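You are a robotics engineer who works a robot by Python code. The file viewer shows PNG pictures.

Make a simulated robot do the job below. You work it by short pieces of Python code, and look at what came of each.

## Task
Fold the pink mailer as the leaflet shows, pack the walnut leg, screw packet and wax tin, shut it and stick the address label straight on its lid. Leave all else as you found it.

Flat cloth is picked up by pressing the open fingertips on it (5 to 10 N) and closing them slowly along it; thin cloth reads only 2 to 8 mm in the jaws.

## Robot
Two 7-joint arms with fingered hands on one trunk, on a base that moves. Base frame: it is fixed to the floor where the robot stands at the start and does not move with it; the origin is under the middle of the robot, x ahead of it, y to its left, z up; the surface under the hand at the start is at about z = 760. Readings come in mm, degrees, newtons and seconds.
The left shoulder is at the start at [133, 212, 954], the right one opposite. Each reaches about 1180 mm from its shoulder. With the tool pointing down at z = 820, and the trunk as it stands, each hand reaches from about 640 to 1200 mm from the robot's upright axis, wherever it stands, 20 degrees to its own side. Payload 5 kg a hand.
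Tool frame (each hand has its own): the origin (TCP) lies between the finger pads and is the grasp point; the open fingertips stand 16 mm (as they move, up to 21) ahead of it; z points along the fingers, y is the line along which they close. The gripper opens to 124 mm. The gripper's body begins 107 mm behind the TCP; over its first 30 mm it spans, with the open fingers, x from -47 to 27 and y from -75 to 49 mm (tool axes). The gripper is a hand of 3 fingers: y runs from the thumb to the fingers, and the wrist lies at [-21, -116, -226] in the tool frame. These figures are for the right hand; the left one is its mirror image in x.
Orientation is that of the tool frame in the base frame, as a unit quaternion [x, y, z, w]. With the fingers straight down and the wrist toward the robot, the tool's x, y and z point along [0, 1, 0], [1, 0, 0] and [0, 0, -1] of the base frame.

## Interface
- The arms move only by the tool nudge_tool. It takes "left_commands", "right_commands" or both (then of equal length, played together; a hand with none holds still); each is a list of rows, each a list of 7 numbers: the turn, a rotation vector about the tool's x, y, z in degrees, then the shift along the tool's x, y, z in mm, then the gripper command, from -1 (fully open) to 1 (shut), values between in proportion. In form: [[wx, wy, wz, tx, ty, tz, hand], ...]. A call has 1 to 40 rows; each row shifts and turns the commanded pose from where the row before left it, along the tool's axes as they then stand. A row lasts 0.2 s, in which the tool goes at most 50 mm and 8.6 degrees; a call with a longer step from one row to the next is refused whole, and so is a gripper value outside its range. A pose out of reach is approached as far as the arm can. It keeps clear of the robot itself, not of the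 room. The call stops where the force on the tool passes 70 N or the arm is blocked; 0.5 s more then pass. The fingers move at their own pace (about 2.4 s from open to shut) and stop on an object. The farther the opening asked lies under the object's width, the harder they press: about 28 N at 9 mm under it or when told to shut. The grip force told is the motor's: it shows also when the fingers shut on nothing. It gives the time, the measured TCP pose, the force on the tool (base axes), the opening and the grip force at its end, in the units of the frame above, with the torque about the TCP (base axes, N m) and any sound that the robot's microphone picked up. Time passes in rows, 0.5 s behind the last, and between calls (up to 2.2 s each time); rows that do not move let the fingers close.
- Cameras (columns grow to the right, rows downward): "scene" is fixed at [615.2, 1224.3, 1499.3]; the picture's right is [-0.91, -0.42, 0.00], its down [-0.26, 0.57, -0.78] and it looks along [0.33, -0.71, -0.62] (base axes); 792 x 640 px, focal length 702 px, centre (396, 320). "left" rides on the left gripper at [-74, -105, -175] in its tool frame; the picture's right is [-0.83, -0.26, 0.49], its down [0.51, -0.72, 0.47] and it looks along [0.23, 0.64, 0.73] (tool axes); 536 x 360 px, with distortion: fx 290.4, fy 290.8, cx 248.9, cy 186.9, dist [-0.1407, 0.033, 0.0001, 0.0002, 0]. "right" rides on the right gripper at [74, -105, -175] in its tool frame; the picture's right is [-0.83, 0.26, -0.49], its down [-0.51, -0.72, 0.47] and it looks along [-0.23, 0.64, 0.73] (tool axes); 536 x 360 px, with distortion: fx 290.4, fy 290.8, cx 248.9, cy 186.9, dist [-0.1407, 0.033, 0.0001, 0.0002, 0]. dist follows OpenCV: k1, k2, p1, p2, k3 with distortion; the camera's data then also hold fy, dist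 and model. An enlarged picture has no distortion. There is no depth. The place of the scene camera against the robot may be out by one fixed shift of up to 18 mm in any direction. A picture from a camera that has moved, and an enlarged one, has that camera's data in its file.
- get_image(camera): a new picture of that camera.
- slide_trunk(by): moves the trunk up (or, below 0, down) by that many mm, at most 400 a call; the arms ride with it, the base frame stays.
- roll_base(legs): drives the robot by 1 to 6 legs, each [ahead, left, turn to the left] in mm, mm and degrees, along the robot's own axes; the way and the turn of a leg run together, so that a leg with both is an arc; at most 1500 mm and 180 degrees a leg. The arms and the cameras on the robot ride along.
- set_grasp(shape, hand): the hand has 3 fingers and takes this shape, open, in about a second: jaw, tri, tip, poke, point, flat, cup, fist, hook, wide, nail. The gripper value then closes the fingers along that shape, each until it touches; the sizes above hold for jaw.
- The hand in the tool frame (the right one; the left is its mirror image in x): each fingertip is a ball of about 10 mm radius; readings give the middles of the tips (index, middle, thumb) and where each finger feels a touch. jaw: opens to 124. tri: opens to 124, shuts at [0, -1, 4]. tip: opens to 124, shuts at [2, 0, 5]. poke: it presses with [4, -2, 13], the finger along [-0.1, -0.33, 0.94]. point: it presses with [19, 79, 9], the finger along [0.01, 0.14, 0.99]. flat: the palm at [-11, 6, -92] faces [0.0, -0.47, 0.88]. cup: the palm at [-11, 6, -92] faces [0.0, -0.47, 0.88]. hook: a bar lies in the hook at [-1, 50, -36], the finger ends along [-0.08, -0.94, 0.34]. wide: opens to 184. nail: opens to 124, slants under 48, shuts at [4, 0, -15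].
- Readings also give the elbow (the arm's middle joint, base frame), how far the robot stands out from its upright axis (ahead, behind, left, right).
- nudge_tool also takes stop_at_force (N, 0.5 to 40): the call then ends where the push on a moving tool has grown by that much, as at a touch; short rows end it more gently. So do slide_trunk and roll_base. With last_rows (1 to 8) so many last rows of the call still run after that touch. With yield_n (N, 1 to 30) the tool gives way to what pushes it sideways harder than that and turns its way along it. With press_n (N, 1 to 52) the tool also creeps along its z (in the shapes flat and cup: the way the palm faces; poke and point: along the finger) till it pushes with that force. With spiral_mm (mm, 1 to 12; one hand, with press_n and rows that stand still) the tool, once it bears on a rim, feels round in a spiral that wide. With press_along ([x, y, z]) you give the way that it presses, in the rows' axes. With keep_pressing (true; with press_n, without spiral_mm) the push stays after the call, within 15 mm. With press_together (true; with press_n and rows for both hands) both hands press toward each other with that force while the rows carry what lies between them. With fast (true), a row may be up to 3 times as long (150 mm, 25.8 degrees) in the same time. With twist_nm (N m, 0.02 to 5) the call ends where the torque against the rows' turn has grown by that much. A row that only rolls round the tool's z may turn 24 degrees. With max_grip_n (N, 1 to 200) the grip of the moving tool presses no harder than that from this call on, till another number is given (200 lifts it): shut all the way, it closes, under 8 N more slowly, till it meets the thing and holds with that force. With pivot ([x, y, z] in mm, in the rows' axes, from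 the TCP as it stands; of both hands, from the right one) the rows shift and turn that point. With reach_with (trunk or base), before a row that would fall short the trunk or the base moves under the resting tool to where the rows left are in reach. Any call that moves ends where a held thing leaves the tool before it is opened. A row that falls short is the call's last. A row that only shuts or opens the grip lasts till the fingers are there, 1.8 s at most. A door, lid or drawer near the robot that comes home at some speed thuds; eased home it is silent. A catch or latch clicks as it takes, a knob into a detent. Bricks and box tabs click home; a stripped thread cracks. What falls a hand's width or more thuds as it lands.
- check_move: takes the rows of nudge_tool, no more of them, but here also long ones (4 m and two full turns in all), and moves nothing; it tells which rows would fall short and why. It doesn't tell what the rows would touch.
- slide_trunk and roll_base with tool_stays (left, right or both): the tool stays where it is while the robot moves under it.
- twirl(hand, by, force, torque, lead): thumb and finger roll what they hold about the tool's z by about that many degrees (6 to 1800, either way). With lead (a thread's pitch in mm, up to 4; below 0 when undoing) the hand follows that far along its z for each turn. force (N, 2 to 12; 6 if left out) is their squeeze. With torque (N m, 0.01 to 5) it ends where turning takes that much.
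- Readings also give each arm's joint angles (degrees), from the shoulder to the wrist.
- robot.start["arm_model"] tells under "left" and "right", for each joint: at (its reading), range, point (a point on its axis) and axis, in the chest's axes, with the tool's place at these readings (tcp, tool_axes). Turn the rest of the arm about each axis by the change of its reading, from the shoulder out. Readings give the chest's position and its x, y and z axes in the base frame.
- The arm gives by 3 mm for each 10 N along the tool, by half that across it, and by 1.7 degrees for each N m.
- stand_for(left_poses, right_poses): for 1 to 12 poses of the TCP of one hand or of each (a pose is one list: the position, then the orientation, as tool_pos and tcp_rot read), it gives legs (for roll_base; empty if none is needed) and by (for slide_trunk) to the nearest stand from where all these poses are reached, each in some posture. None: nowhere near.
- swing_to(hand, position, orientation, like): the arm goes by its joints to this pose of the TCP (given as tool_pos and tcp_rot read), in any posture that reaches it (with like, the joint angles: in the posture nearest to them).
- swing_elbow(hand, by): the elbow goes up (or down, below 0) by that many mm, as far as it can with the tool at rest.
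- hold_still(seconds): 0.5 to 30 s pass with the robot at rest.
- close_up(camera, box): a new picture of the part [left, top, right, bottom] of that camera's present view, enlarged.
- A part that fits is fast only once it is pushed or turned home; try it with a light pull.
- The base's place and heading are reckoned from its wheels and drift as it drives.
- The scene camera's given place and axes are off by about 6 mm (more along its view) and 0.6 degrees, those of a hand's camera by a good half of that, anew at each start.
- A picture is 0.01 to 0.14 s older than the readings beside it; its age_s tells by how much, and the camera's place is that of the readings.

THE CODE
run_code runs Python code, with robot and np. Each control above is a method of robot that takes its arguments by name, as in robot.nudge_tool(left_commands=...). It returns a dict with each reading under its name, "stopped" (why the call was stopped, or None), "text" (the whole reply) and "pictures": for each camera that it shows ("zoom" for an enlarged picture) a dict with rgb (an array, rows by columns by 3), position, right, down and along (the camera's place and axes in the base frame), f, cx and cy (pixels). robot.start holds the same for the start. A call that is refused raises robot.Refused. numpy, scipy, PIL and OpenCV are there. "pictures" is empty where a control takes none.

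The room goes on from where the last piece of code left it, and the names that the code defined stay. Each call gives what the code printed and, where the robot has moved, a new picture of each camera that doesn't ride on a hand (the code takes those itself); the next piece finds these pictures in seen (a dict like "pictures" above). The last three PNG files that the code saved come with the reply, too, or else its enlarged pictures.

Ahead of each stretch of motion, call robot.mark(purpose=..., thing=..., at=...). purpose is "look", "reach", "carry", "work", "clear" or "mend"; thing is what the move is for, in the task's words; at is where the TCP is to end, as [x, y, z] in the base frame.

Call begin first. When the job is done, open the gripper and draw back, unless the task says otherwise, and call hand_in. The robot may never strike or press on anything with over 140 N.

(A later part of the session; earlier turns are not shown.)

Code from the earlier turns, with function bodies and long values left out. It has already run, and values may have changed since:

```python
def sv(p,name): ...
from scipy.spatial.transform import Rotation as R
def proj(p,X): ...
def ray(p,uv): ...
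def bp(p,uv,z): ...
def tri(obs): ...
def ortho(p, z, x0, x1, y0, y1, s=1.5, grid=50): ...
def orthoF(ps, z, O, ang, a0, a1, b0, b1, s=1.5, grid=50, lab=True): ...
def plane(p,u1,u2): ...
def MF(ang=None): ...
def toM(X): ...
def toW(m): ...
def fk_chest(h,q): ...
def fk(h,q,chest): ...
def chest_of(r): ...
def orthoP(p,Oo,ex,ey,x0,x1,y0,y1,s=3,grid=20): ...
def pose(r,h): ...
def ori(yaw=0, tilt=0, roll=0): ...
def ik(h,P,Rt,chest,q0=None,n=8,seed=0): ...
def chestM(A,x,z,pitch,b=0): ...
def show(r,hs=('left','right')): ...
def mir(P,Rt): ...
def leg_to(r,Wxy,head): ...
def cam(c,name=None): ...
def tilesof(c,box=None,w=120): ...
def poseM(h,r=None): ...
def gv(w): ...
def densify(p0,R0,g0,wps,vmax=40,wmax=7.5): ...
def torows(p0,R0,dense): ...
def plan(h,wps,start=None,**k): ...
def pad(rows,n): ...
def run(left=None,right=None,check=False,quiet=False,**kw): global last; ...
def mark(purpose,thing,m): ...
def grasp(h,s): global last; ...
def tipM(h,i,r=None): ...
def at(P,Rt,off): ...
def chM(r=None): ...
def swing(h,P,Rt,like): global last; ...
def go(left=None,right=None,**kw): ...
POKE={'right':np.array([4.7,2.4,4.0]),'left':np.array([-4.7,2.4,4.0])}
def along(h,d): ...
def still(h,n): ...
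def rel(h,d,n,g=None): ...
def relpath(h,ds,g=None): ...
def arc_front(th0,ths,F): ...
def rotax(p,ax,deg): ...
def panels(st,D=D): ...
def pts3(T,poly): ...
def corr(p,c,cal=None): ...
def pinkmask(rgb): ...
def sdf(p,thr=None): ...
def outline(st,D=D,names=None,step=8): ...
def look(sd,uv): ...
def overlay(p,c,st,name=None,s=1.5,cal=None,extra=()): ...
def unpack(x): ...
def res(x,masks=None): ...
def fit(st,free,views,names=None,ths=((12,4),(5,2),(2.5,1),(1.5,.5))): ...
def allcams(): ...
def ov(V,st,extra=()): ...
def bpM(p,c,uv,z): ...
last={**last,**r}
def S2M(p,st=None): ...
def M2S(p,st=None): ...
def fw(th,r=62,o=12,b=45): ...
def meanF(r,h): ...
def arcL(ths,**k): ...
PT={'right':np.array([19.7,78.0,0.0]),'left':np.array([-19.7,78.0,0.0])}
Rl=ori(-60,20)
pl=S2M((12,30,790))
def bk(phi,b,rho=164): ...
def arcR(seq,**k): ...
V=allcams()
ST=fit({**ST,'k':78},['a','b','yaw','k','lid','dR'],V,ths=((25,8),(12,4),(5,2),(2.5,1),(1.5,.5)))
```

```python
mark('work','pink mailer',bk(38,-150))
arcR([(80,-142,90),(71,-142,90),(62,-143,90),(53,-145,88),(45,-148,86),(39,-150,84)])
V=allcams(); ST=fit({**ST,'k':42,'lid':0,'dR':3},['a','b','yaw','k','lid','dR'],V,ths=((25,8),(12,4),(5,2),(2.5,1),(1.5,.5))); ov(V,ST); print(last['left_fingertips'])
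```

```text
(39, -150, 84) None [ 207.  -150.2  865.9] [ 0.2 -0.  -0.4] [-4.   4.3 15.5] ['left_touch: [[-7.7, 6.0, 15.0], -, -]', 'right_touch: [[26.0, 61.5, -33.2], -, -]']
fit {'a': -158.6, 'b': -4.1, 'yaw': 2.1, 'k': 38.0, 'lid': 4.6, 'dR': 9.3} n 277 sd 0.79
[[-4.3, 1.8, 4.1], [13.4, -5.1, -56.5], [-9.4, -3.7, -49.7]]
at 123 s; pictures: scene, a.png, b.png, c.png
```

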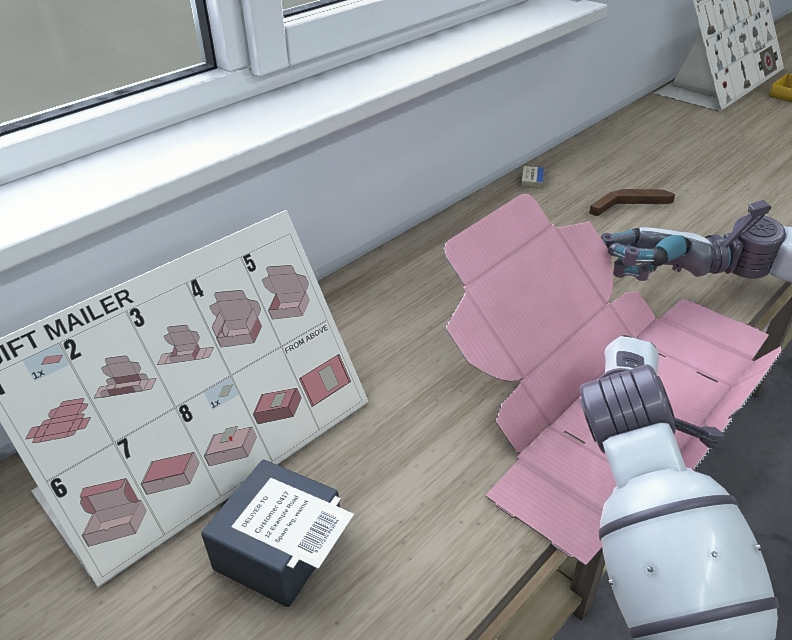

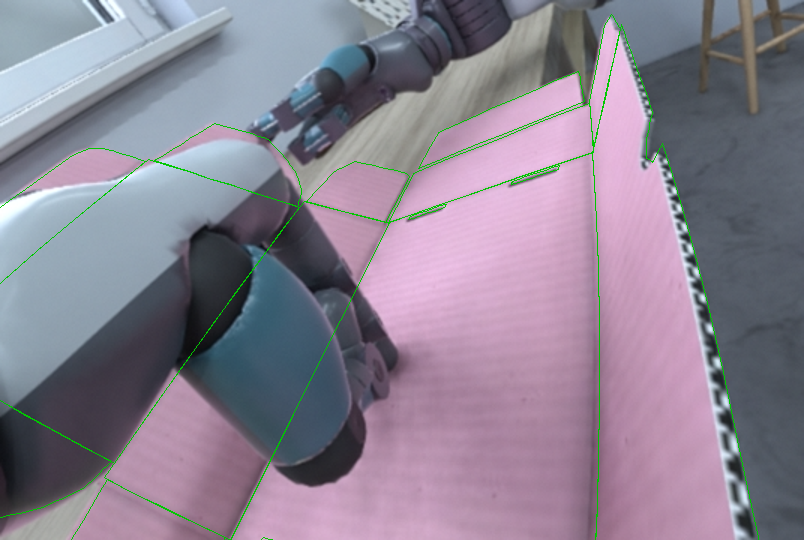

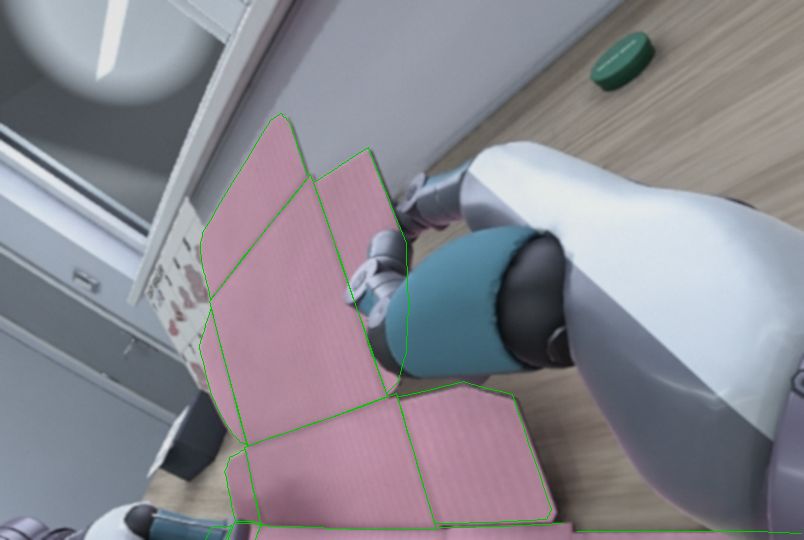

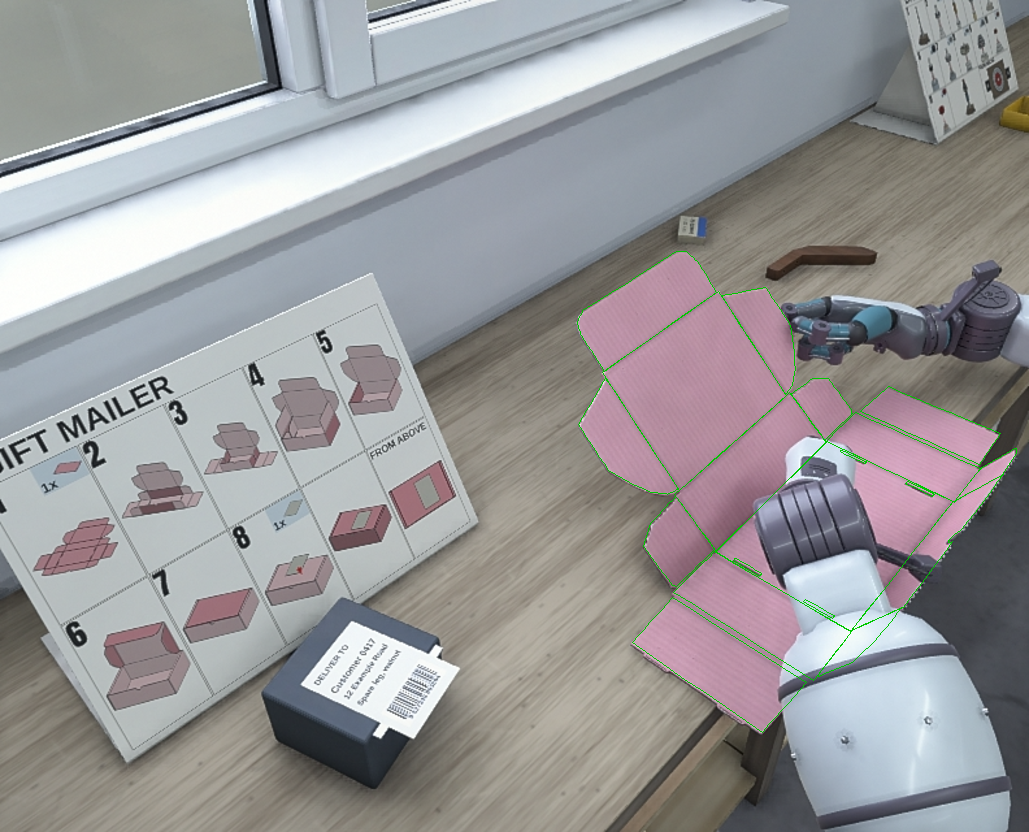

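```python
Rl=ori(ST['yaw'],0,-8); g=gv(66)
p0=poseM('left')[0]
mark('reach','pink mailer',S2M((22,246,775)))
go(left=plan('left',[(p0+[0,0,8],None,-1,8),(p0+[-5,40,60],ori(-48,16),-1,30),(S2M((10,200,850)),ori(-20,6,-4),-1,36)]),quiet=True)
grasp('left','jaw')
go(left=plan('left',[(S2M((22,246,815)),Rl,g,15),(S2M((22,246,784)),Rl,g,10)])+[[0,0,0,0,0,0,g]],quiet=True)
r=run(left=still('left',8),press_n=18,press_along=along('left',(0,0,-1)),keep_pressing=True); print([M2S(tipM('left',i)).round(1) for i in range(3)],last['left_fingertips'])
V=allcams(); ST=fit(ST,['a','b','yaw','k','lid','dR'],V); ov(V,ST)
```

```text
left jaw [[-7.9, 69.8, 3.9], [14.8, 62.5, 5.2], [0.0, -68.9, 3.6]] 112.8
t 130.6 stopped: None
left M [-144.3  243.5  780.9] y [1.   0.04 0.02] z [ 0.03 -0.13 -0.99] F [-0.9 -1.  18.9] w 65.3 gf 0.0 q [51, 31, -14, 115, 27, -84, 31]
  | left_mean force: [0.14, -1.04, 15.1]
  | left_still pressing with: 18
  | left_touch: [-, [21.2, 38.8, 16.1], [7.8, -48.1, 16.5]]
  | right_mean force: [0.19, -0.15, -0.14]
  | right_touch: [[25.8, 62.5, -31.5], -, -]
  | left joints allow a turn about the tool's z of: [220.0, -50.0]
[array([ 65.6, 237.8, 777.7]), array([ 64.4, 262.3, 774.9]), array([-20.5, 246.4, 776.3])] [[-8.6, 42.1, 5.4], [16.0, 41.0, 4.9], [0.2, -44.0, 3.6]]
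fit {'a': -161.6, 'b': -2.6, 'yaw': 1.7, 'k': 37.2, 'lid': 4.3, 'dR': 8.8} n 259 sd 0.69
at 131 s; pictures: scene, a.png, b.png, c.png
```

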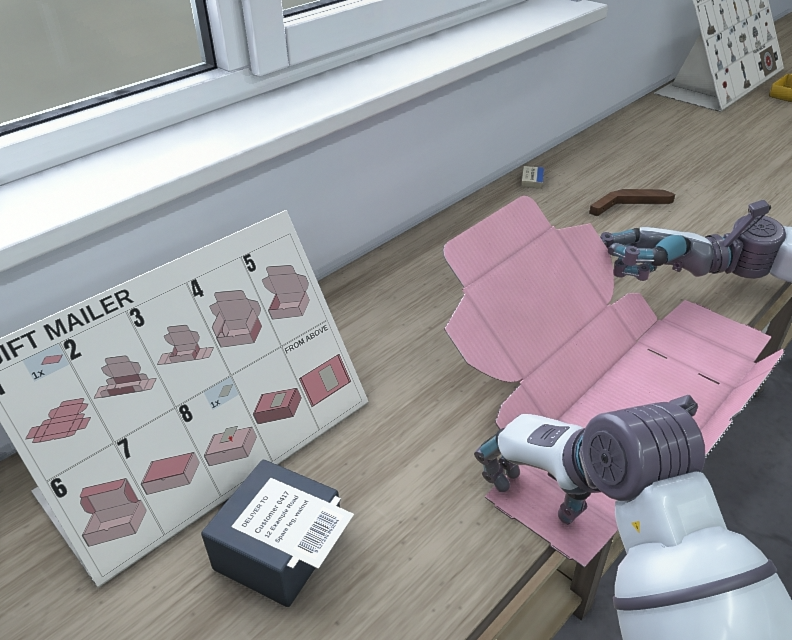

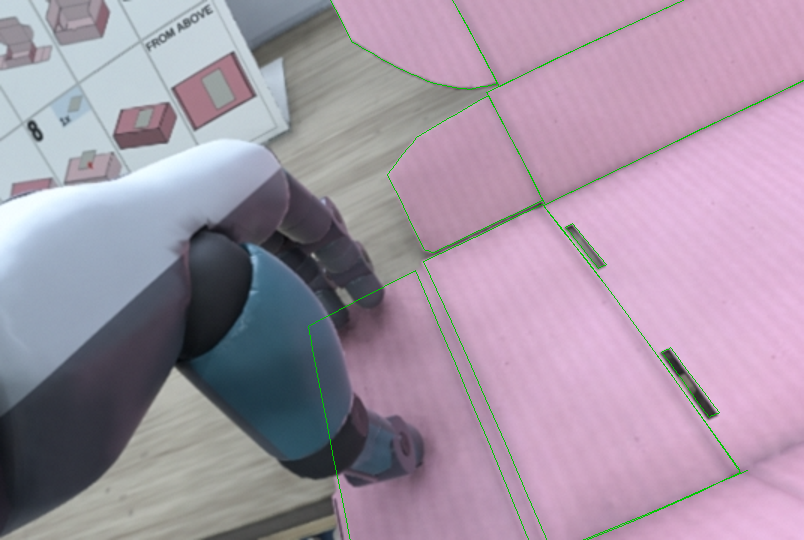

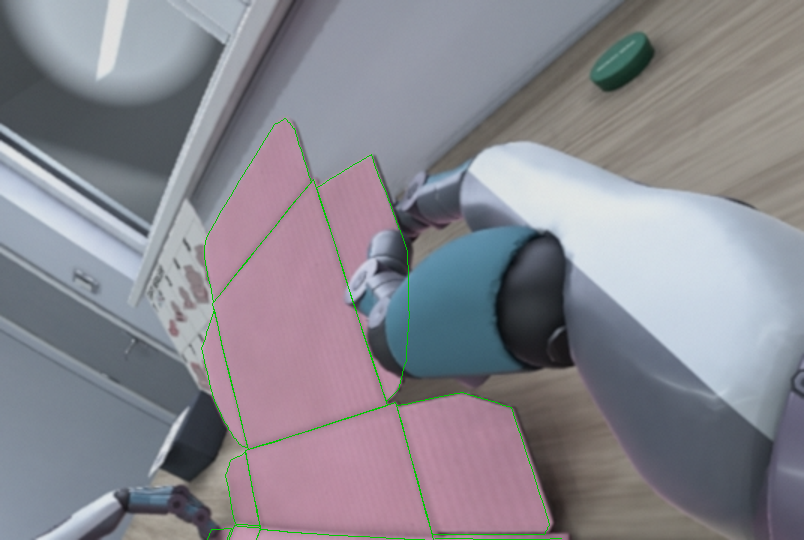

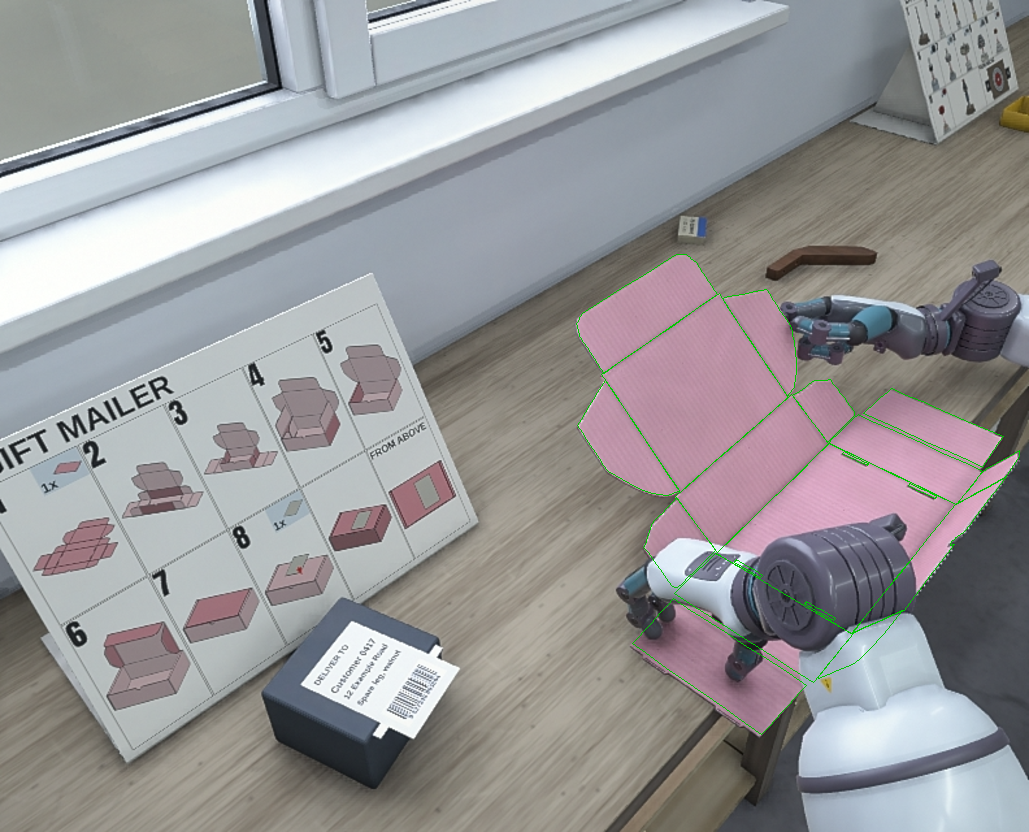

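```python
mark('work','pink mailer',bk(135,-140))
arcR([(46,-147,86),(55,-144,88),(64,-142,90),(73,-141,90),(82,-140,90),(91,-140,90),(100,-140,89),(108,-140,87),(116,-140,85),(123,-140,83),(128,-140,82)])
V=allcams(); ST=fit({**ST,'k':126,'lid':6,'dR':12},['a','b','yaw','k','lid','dR'],V,ths=((25,8),(12,4),(5,2),(2.5,1),(1.5,.5))); ov(V,ST)
```

```text
(128, -140, 82) None [ -22.5 -141.   892. ] [ 0.8 -0.6 -0.4] [-2.7  0.6 17.8] ['left_touch: [-, [21.1, 41.9, 16.2], [8.1, -46.7, 15.0]]', 'right_touch: [[22.3, 69.8, 4.6], -, -]']
fit {'a': -166.6, 'b': -3.5, 'yaw': 2.7, 'k': 103.6, 'lid': 40.2, 'dR': 13.1} n 70 sd 0.74
at 135 s; pictures: scene, a.png, b.png, c.png
```

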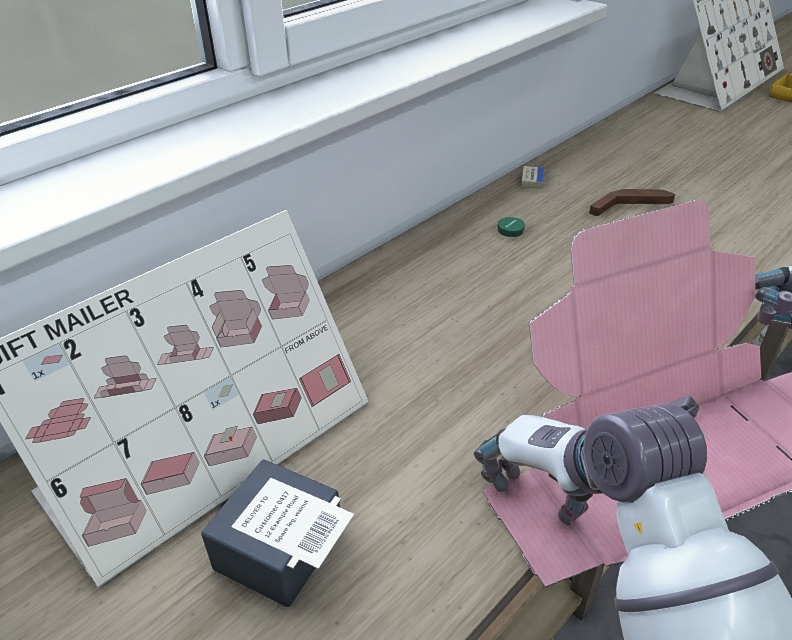

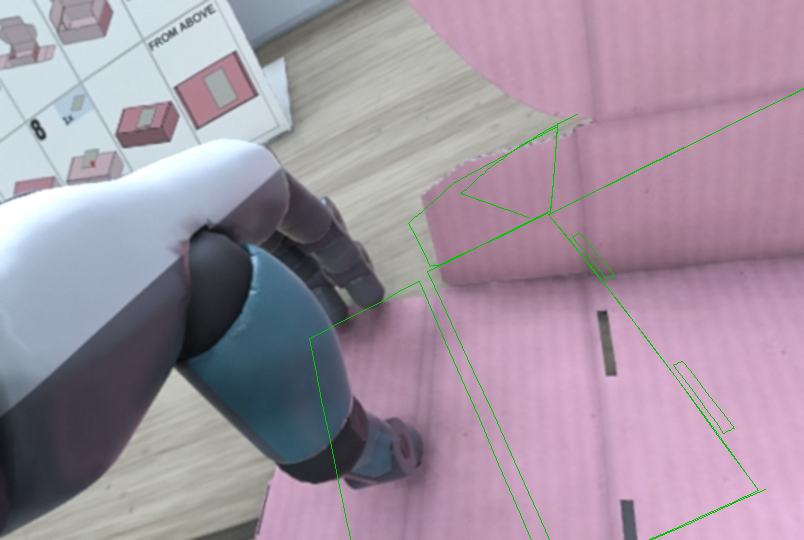

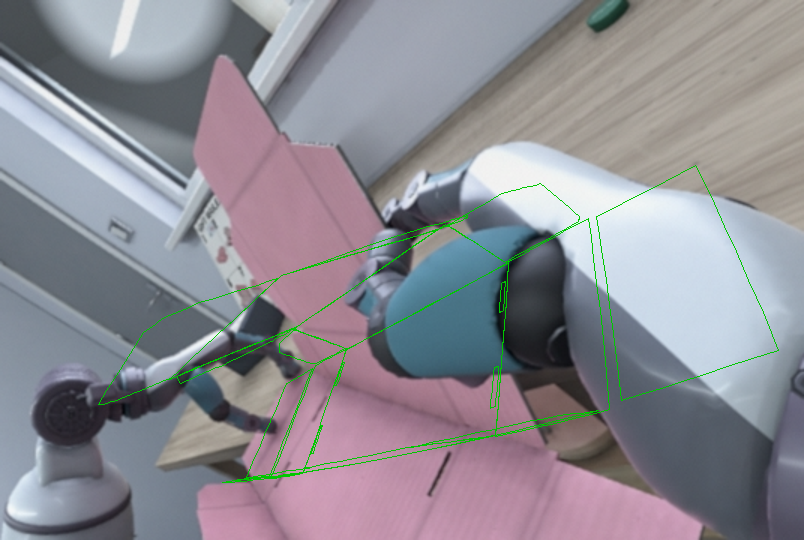

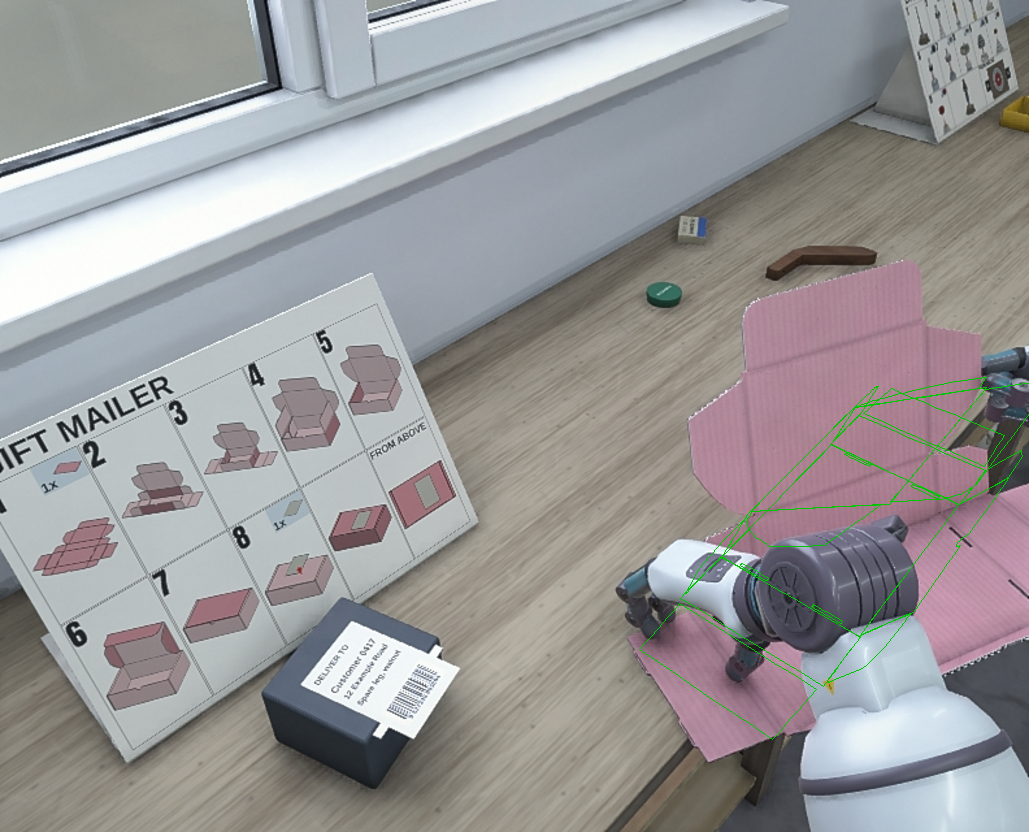

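```python
Sc=V[2][0]; Lc=V[0][0]
c1=bpM(Sc,'scene',(483,490),763); c2=bpM(Sc,'scene',(543,585),763); print(c1,c2)
yaw=np.degrees(np.arctan2(*(c1-c2)[[1,0]])); mid=(c1+c2)/2; y=np.radians(yaw)
STold=dict(a=-161.6,b=-2.6,yaw=1.7)
ST=fit({**ST,'a':mid[0]+282*np.sin(y),'b':mid[1]-282*np.cos(y),'yaw':yaw,'k':70,'lid':4,'dR':10},['a','b','yaw','k','lid','dR','f'],V,ths=((35,12),(20,8),(12,4),(5,2),(2.5,1),(1.5,.5))); ov(V,ST)
print([M2S(tipM('left',i)).round(1) for i in range(3)],M2S(tipM('right',0)),[tipM('left',i).round(1) for i in range(3)],tipM('right',0))
```

```text
[-88.15347533 278.24668956 763.        ] [-222.62984438  333.58880371  763.        ]
fit {'a': -260.8, 'b': 40.3, 'yaw': -21.2, 'k': 63.8, 'lid': 4.1, 'dR': 83.5, 'f': 61.6} n 167 sd 0.72
[array([ 76.5, 238.6, 776.8]), array([ 69.7, 261.5, 774.2]), array([ -5.6, 212. , 775.7])] [ 142.16871776 -142.73742181  891.97536986] [array([-103.2,  235. ,  776.8]), array([-101.2,  258.9,  774.2]), array([-189.4,  240. ,  775.7])] [-179.87007944 -144.18919712  891.97536986]
at 135 s; pictures: a.png, b.png, c.png
```

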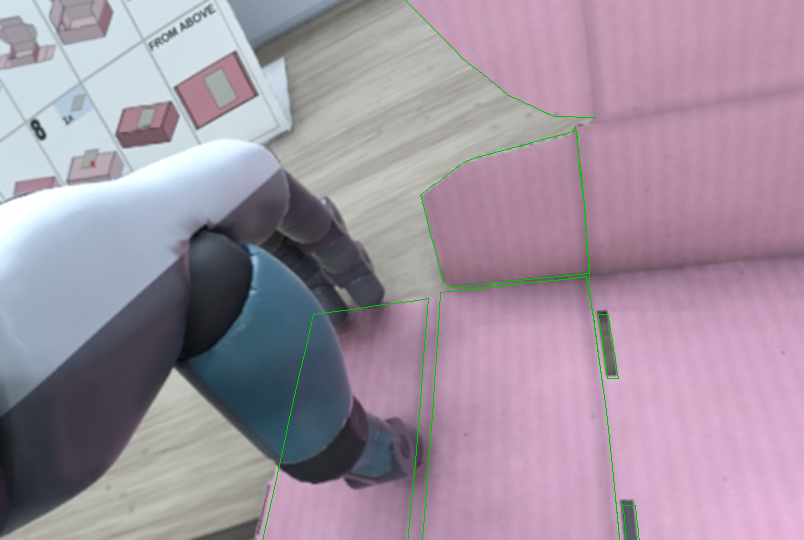

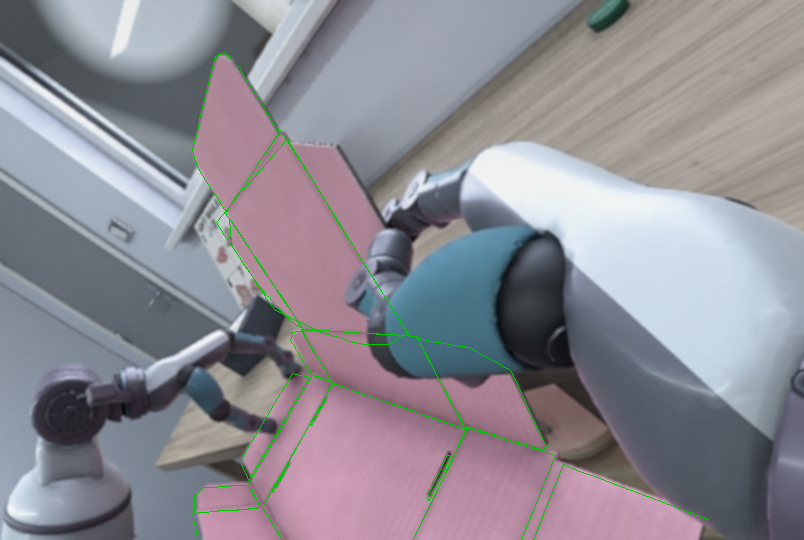

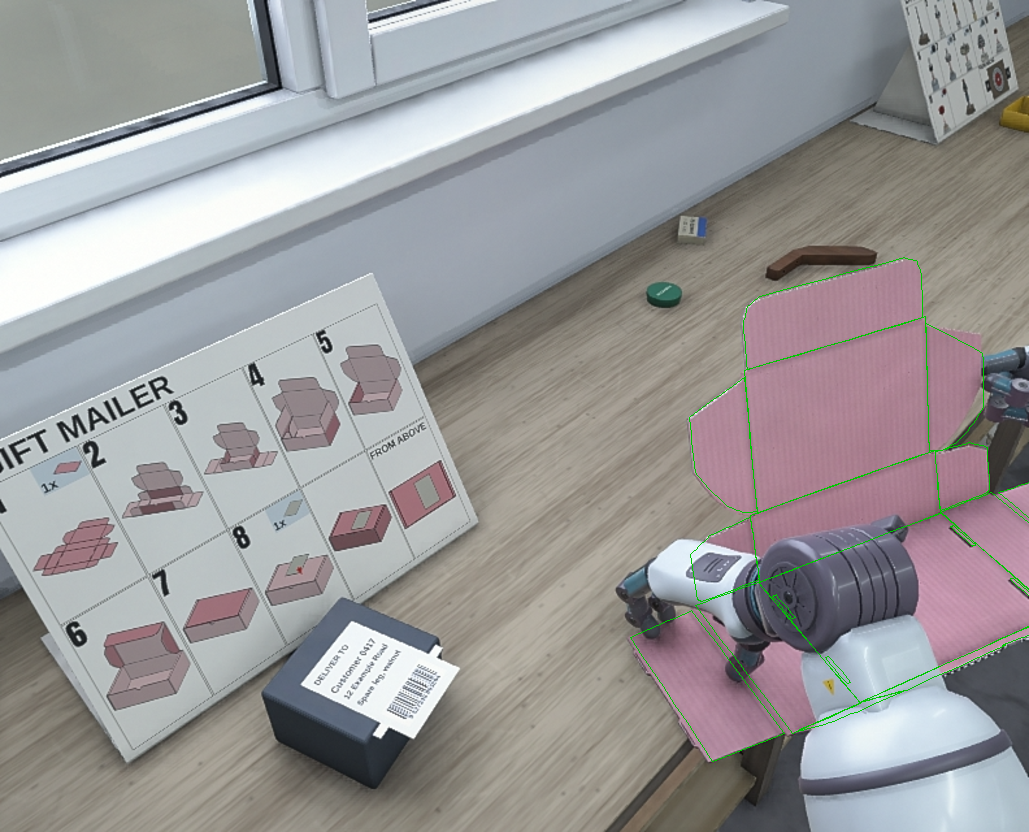

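```python
ST['dR']=10
Rr=poseM('right')[1]
wp=[(at(bk(p,b,rho),Rr,PT['right']),Rr,-1,20) for p,b,rho in [(56,-146,146),(47,-150,149),(38,-155,151),(30,-160,152)]]
mark('mend','pink mailer',bk(30,-160,152))
go(right=plan('right',wp))
V=allcams(); ST=fit({**ST,'k':38},['a','b','yaw','k','lid'],V,ths=((25,8),(12,4),(5,2),(2.5,1),(1.5,.5))); ov(V,ST)
piv=tipM('left',1); print(piv,M2S(piv))
Rp=ori(70,-10)
for P in [S2M((-100,-245,830)),S2M((-90,-245,752)),np.array([-235,-250,752])]:
    b=ik('right',at(P,Rp,PT['right']),Rp,chM(),np.array([60,50,-40,120,90,-60,-20.]),n=3); print(P.round(),[(round(m),q.round().astype(int).tolist()) for m,q in b])
```

```text
t 137.8 stopped: None
right M [-199.7 -187.6  819.5] y [ 1.    0.03 -0.  ] z [-0.03  0.99 -0.14] F [-0.1  1.1  0.2] w 118.9 gf 0.1 q [40, 53, -25, 103, 134, -30, -1]
  | left_still pressing with: 18
  | left_touch: [-, [20.9, 41.1, 16.1], [8.6, -48.3, 15.6]]
  | right_touch: [[26.8, 72.8, 1.8], -, -]
  | right joints allow a turn about the tool's z of: [190.0, -170.0]
fit {'a': -259.6, 'b': 41.4, 'yaw': -21.2, 'k': 30.8, 'lid': 1.9} n 240 sd 0.71
[-101.69368894  259.44606713  774.91708482] [ 68.36899688 260.39234    774.91708482]
[-441. -151.  830.] [(1, [54, 76, -33, 143, -100, 68, 167]), (1, [-2, 144, -3, 143, 55, -1, 31]), (1, [61, 78, -41, 143, 80, -65, -12])]
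[-432. -154.  752.] [(6, [33, 60, -16, 138, -111, 77, 158]), (6, [43, 71, -31, 138, -109, 66, 163]), (6, [58, 76, -49, 138, 72, -59, -15])]
[-235 -250  752] [(37, [68, 64, -44, 107, 85, -71, -39]), (31, [89, 69, -71, 107, -87, 60, 141]), (31, [87, 69, -69, 107, -88, 61, 141])]
at 138 s; pictures: scene, a.png, b.png, c.png
```

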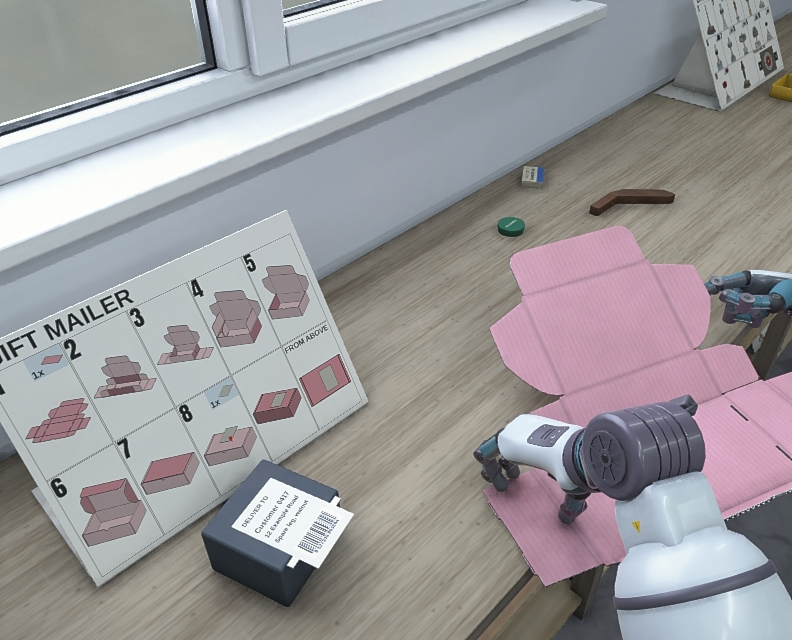

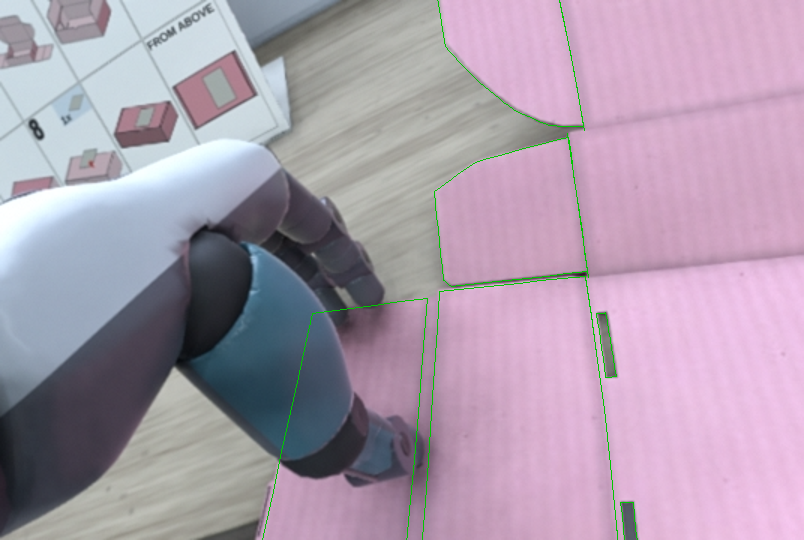

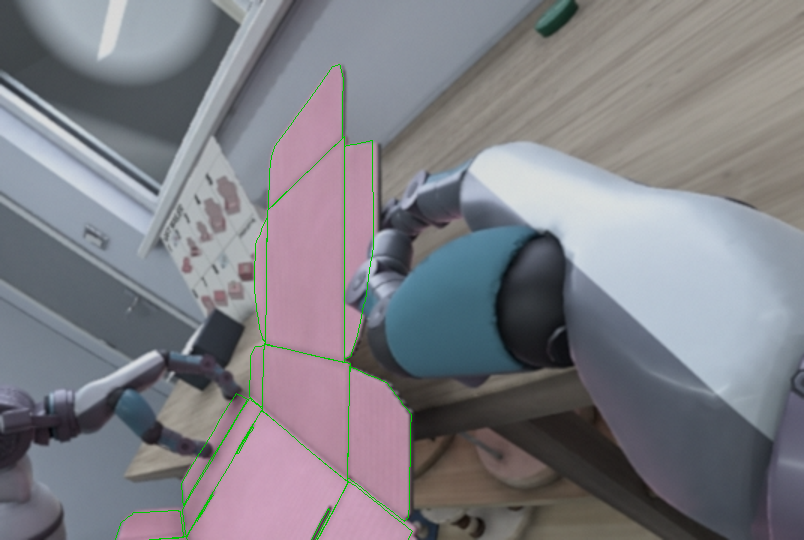

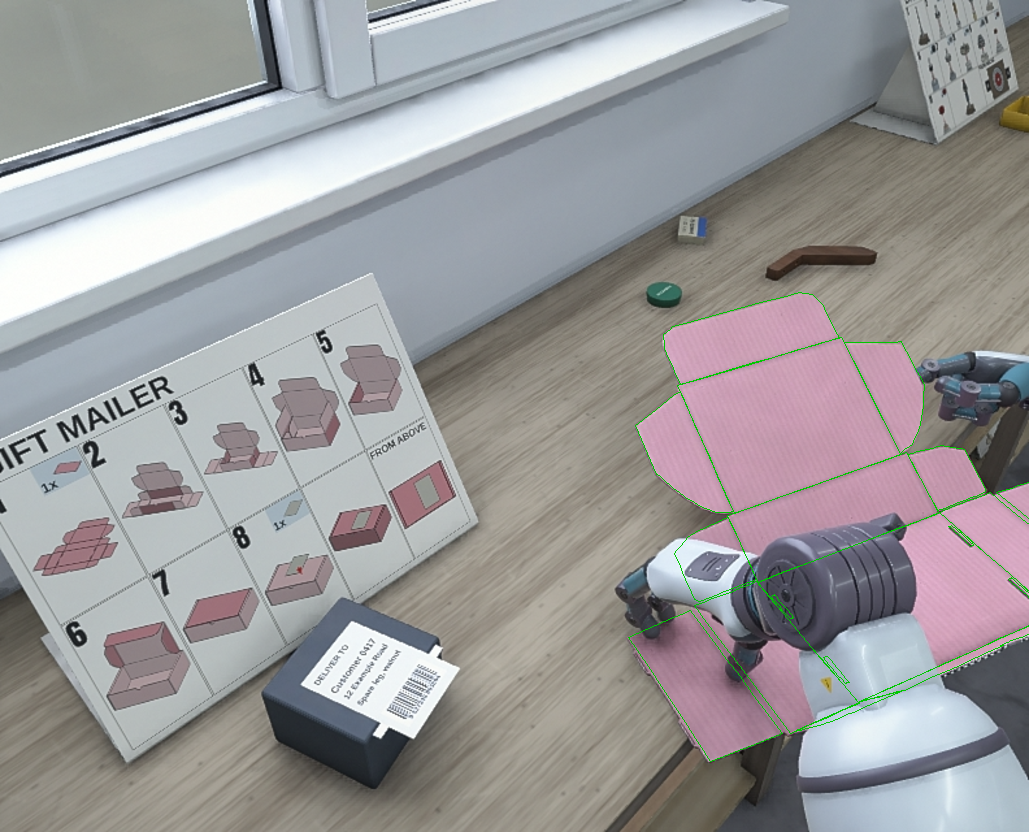

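```python
Rp=ori(92,-8); P0=S2M((-100,-255,752))
b=ik('right',at(P0,Rp,PT['right']),Rp,chM(),np.array([60,50,-40,120,90,-60,-20.]),n=2); print(P0.round(),[(round(m),q.round().astype(int).tolist()) for m,q in b])
t0=tipM('right',0); R0_=poseM('right')[1]
def slerp(Ra,Rb,t): return Ra@R.from_rotvec(R.from_matrix(Ra.T@Rb).as_rotvec()*t).as_matrix()
w=[(at(S2M((216,-172,826)),R0_,PT['right']),R0_,-1,8),(at(S2M((216,-215,826)),R0_,PT['right']),R0_,-1,15)]
for t,P in [(.3,S2M((130,-262,850))),(.7,S2M((10,-268,845))),(1,S2M((-100,-258,815)))]:
    Rt=slerp(R0_,Rp,t); w.append((at(P,Rt,PT['right']),Rt,-1,40))
w.append((at(P0,Rp,PT['right']),Rp,-1,20))
mark('mend','pink mailer',at(P0,Rp,PT['right']))
rr=plan('right',w); print(len(rr))
go(right=rr); print(M2S(tipM('right',0)))
V=allcams(); ST=fit({**ST,'k':26},['a','b','yaw','k','lid'],V,ths=((25,8),(12,4),(5,2),(2.5,1),(1.5,.5))); ov(V,ST)
```

```text
[-445. -160.  752.] [(13, [60, 72, -47, 131, -94, 66, 136]), (13, [61, 72, -49, 131, 86, -65, -44])]
27
t 143.6 stopped: None
right M [-423.  -236.5  760.8] y [-0.03  0.99 -0.14] z [ 0.01 -0.14 -0.99] F [0.5 0.4 0.3] w 118.9 gf 0.0 q [47, 66, -31, 131, 83, -74, -44]
  | left_still pressing with: 18
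  | left_touch: [-, [20.6, 41.3, 15.9], [8.4, -47.4, 15.1]]
  | right joints allow a turn about the tool's z of: [50.0, -190.0]
[ -99.33531162 -255.97674012  749.44123327]
fit {'a': -259.8, 'b': 42.3, 'yaw': -21.5, 'k': 30.5, 'lid': -0.5} n 215 sd 0.71
at 144 s; pictures: scene, a.png, b.png, c.png
```

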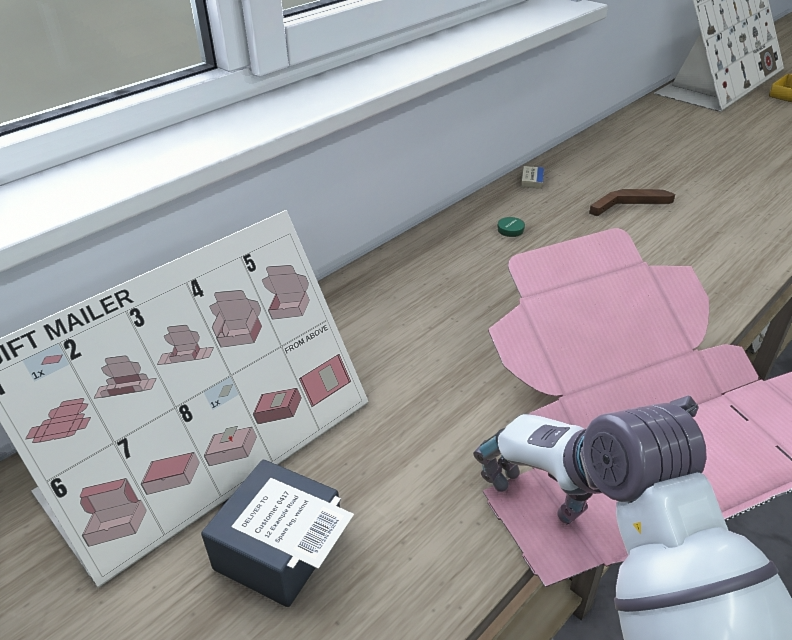

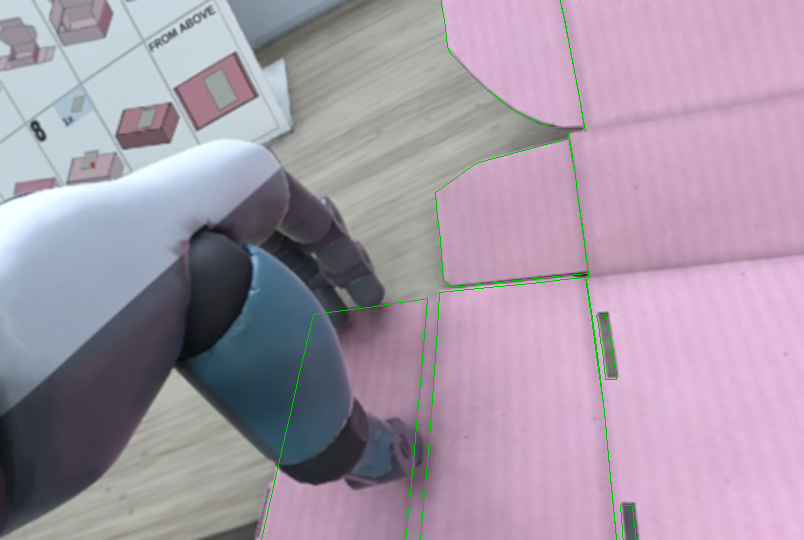

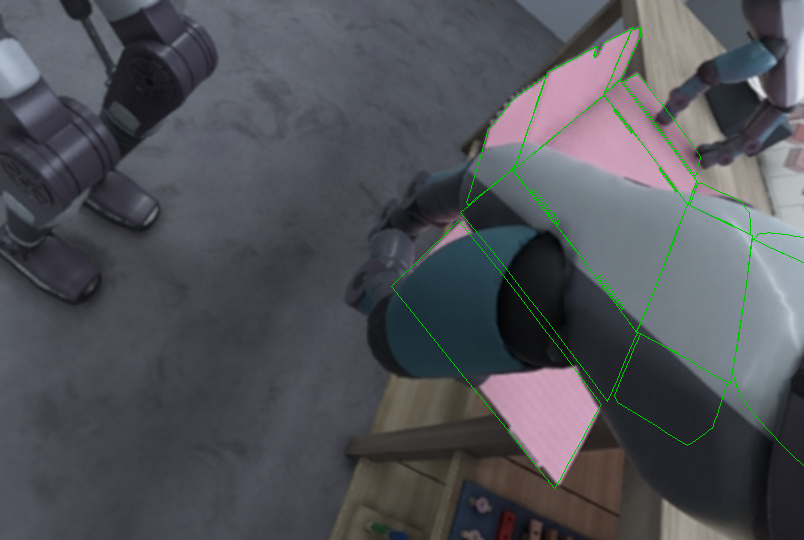

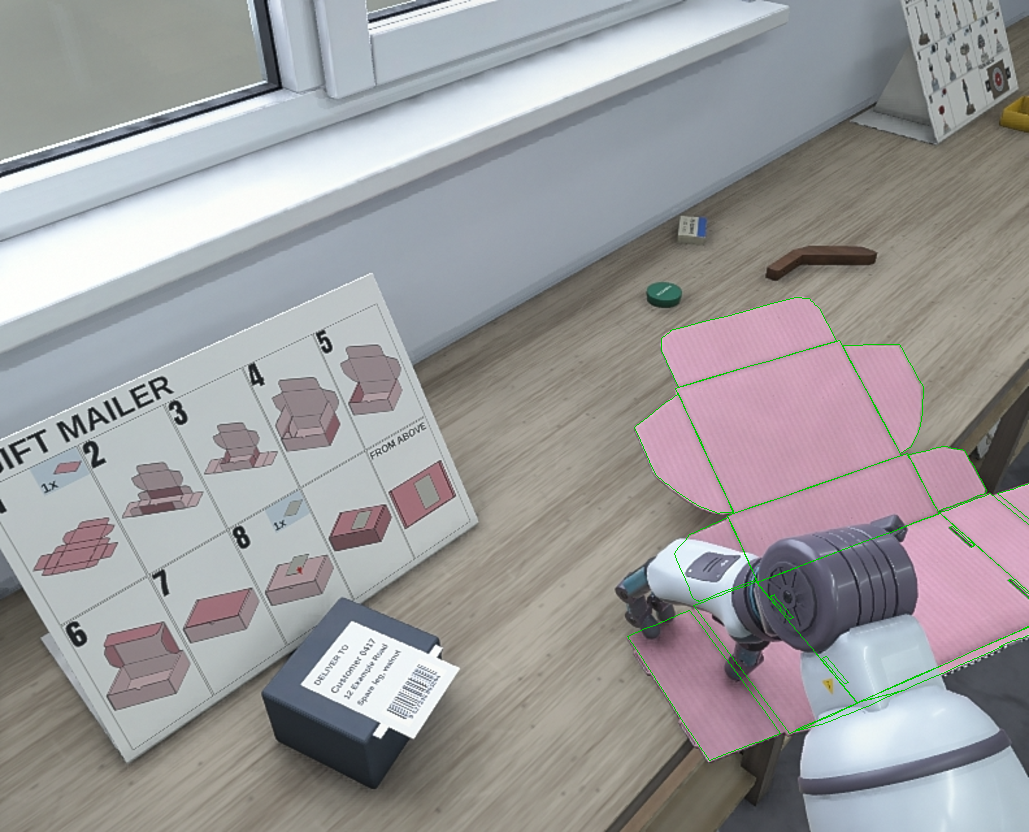

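```python
def arcpush(angs,P):
    w=[]
    for a in angs:
        Q=R.from_euler('z',a,degrees=True).as_matrix(); q=piv+Q@(P-piv); q[2]=P[2]; w.append((at(q,Rp,PT['right']),Rp,-1,14))
    return w
Pc=S2M((-85,-255,751))
mark('mend','pink mailer',(-235,-250,752))
r=go(right=plan('right',arcpush([0,1.5,3,4.5,6,7.5,9,10.5,12],Pc))+still('right',2),stop_at_force=5); print(meanF(r,'right'))
def rot_state(st,ang):
    Q=R.from_euler('z',ang,degrees=True).as_matrix(); c=piv+Q@(np.array([st['a'],st['b'],piv[2]])-piv); return {**st,'a':c[0],'b':c[1],'yaw':st['yaw']+ang}
ST1=dict(ST)
V=allcams(); ST=fit(rot_state(ST1,12),['a','b','yaw','k','lid'],V,ths=((25,8),(12,4),(5,2),(2.5,1),(1.5,.5))); ov(V,ST); print(M2S(tipM('left',1)),M2S(tipM('right',0)))
```

```text
t 149.5 stopped: None
right M [-314.4 -300.8  761.7] y [-0.04  0.99 -0.14] z [ 0.01 -0.14 -0.99] F [-1.6  0.8  0.5] w 118.9 gf 0.0 q [56, 61, -31, 114, 88, -81, -57]
  | left_mean force: [1.98, -1.58, 17.89]
  | left_still pressing with: 18
  | left_touch: [-, [21.1, 41.1, 14.6], [9.8, -48.6, 14.9]]
  | right_mean force: [-0.8, 0.6, 0.21]
  | right_touch: [[10.0, 74.0, -9.0], -, -]
  | right joints allow a turn about the tool's z of: [210.0, -150.0]
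[-1.   0.3  0.2]
fit {'a': -211.5, 'b': 16.7, 'yaw': -9.8, 'k': 26.6, 'lid': 0.3} n 209 sd 0.72
[ 67.89186356 257.40274744 776.28150491] [ -81.87781223 -260.19267763  750.32640204]
at 149 s; pictures: scene, a.png, b.png, c.png
```

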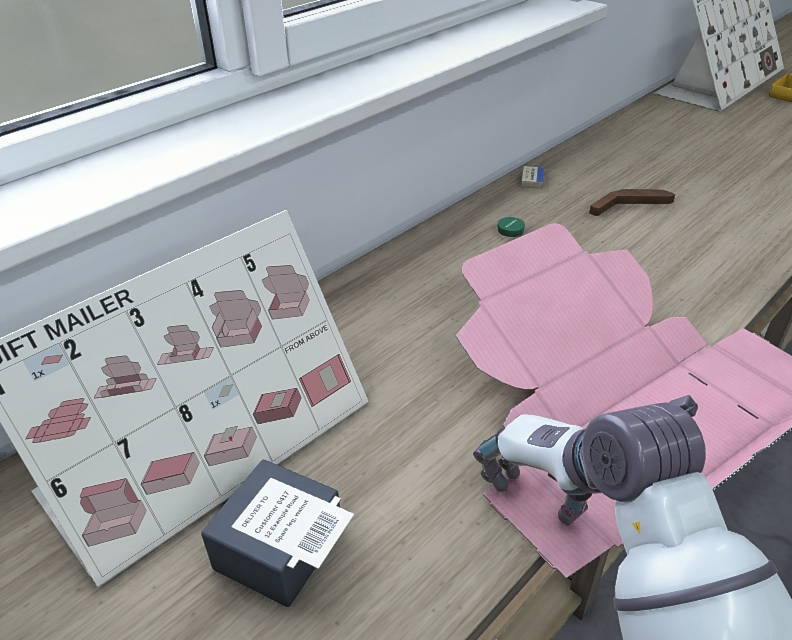

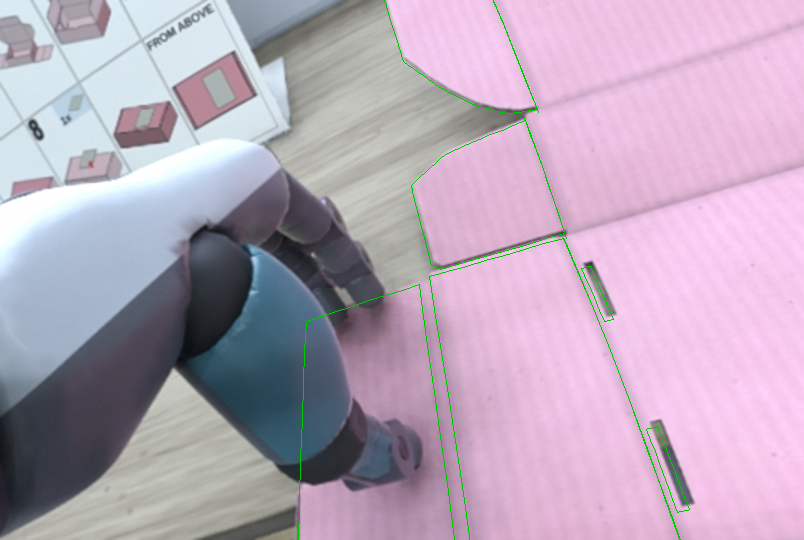

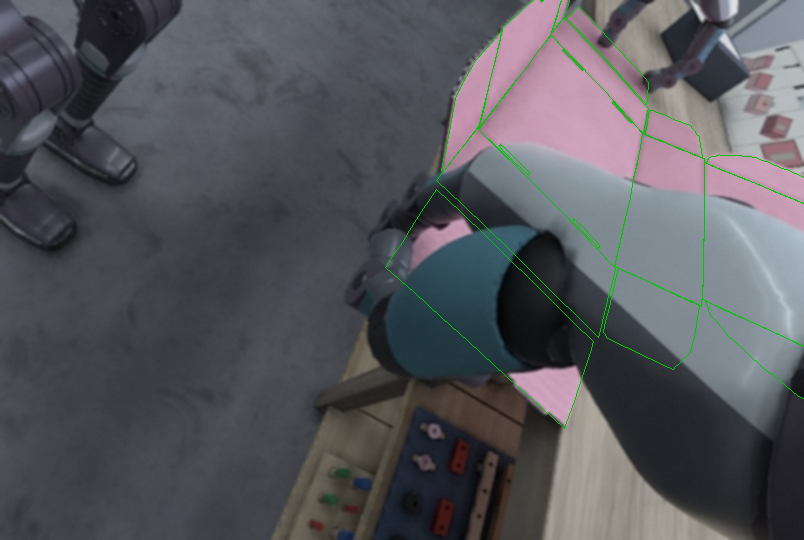

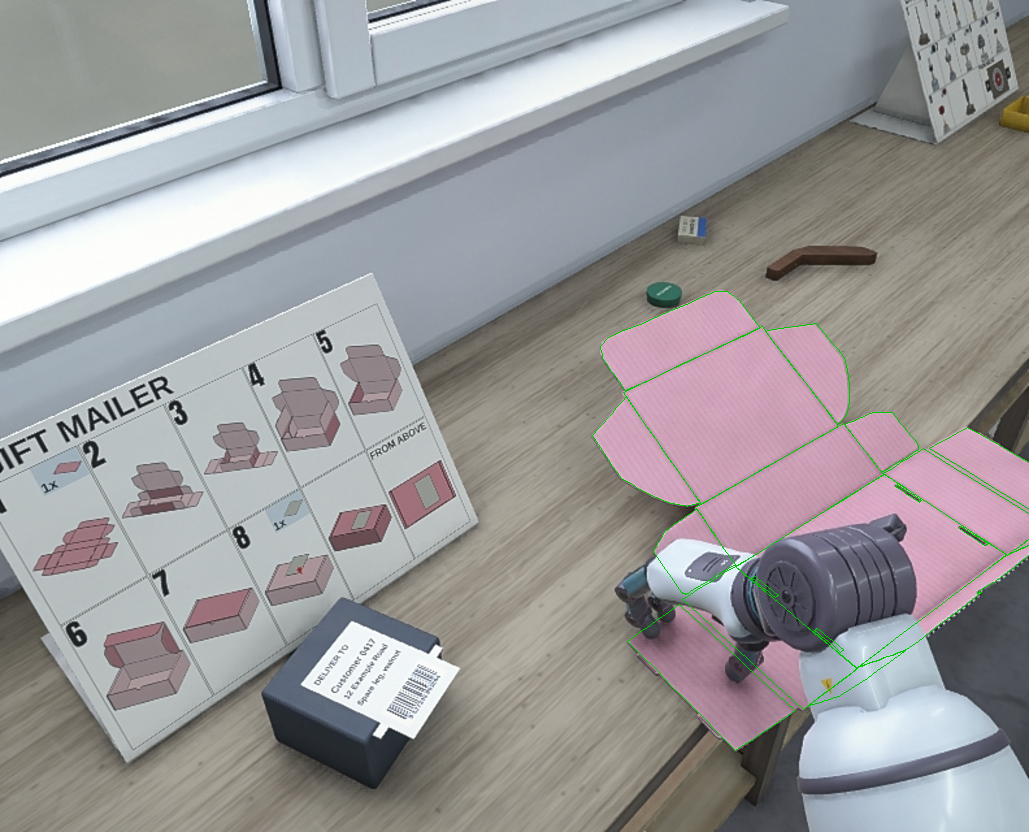

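```python
r=go(right=plan('right',arcpush(np.arange(13.5,25.6,1.5),Pc),vmax=14),stop_at_force=5,quiet=True); print(r['stopped'],meanF(r,'right'))
V=allcams(); ST=fit(rot_state(ST1,25.2),['a','b','yaw','k','lid','f'],V,ths=((25,8),(12,4),(5,2),(2.5,1),(1.5,.5))); ov(V,ST); print([M2S(tipM('left',i)).round(1) for i in range(3)],M2S(tipM('right',0)),tipM('right',0))
```

```text
None [-0.8 -0.6  0.1]
fit {'a': -150.3, 'b': -0.7, 'yaw': 3.8, 'k': 24.4, 'lid': 1.6, 'f': 61.2} n 237 sd 0.65
[array([ 64.6, 232.3, 777.9]), array([ 66.1, 257.8, 775. ]), array([-20.3, 242.1, 776.5])] [ -84.24331015 -261.7777002   750.68478744] [-217.00906933 -267.48530637  750.68478744]
at 155 s; pictures: scene, a.png, b.png, c.png
```

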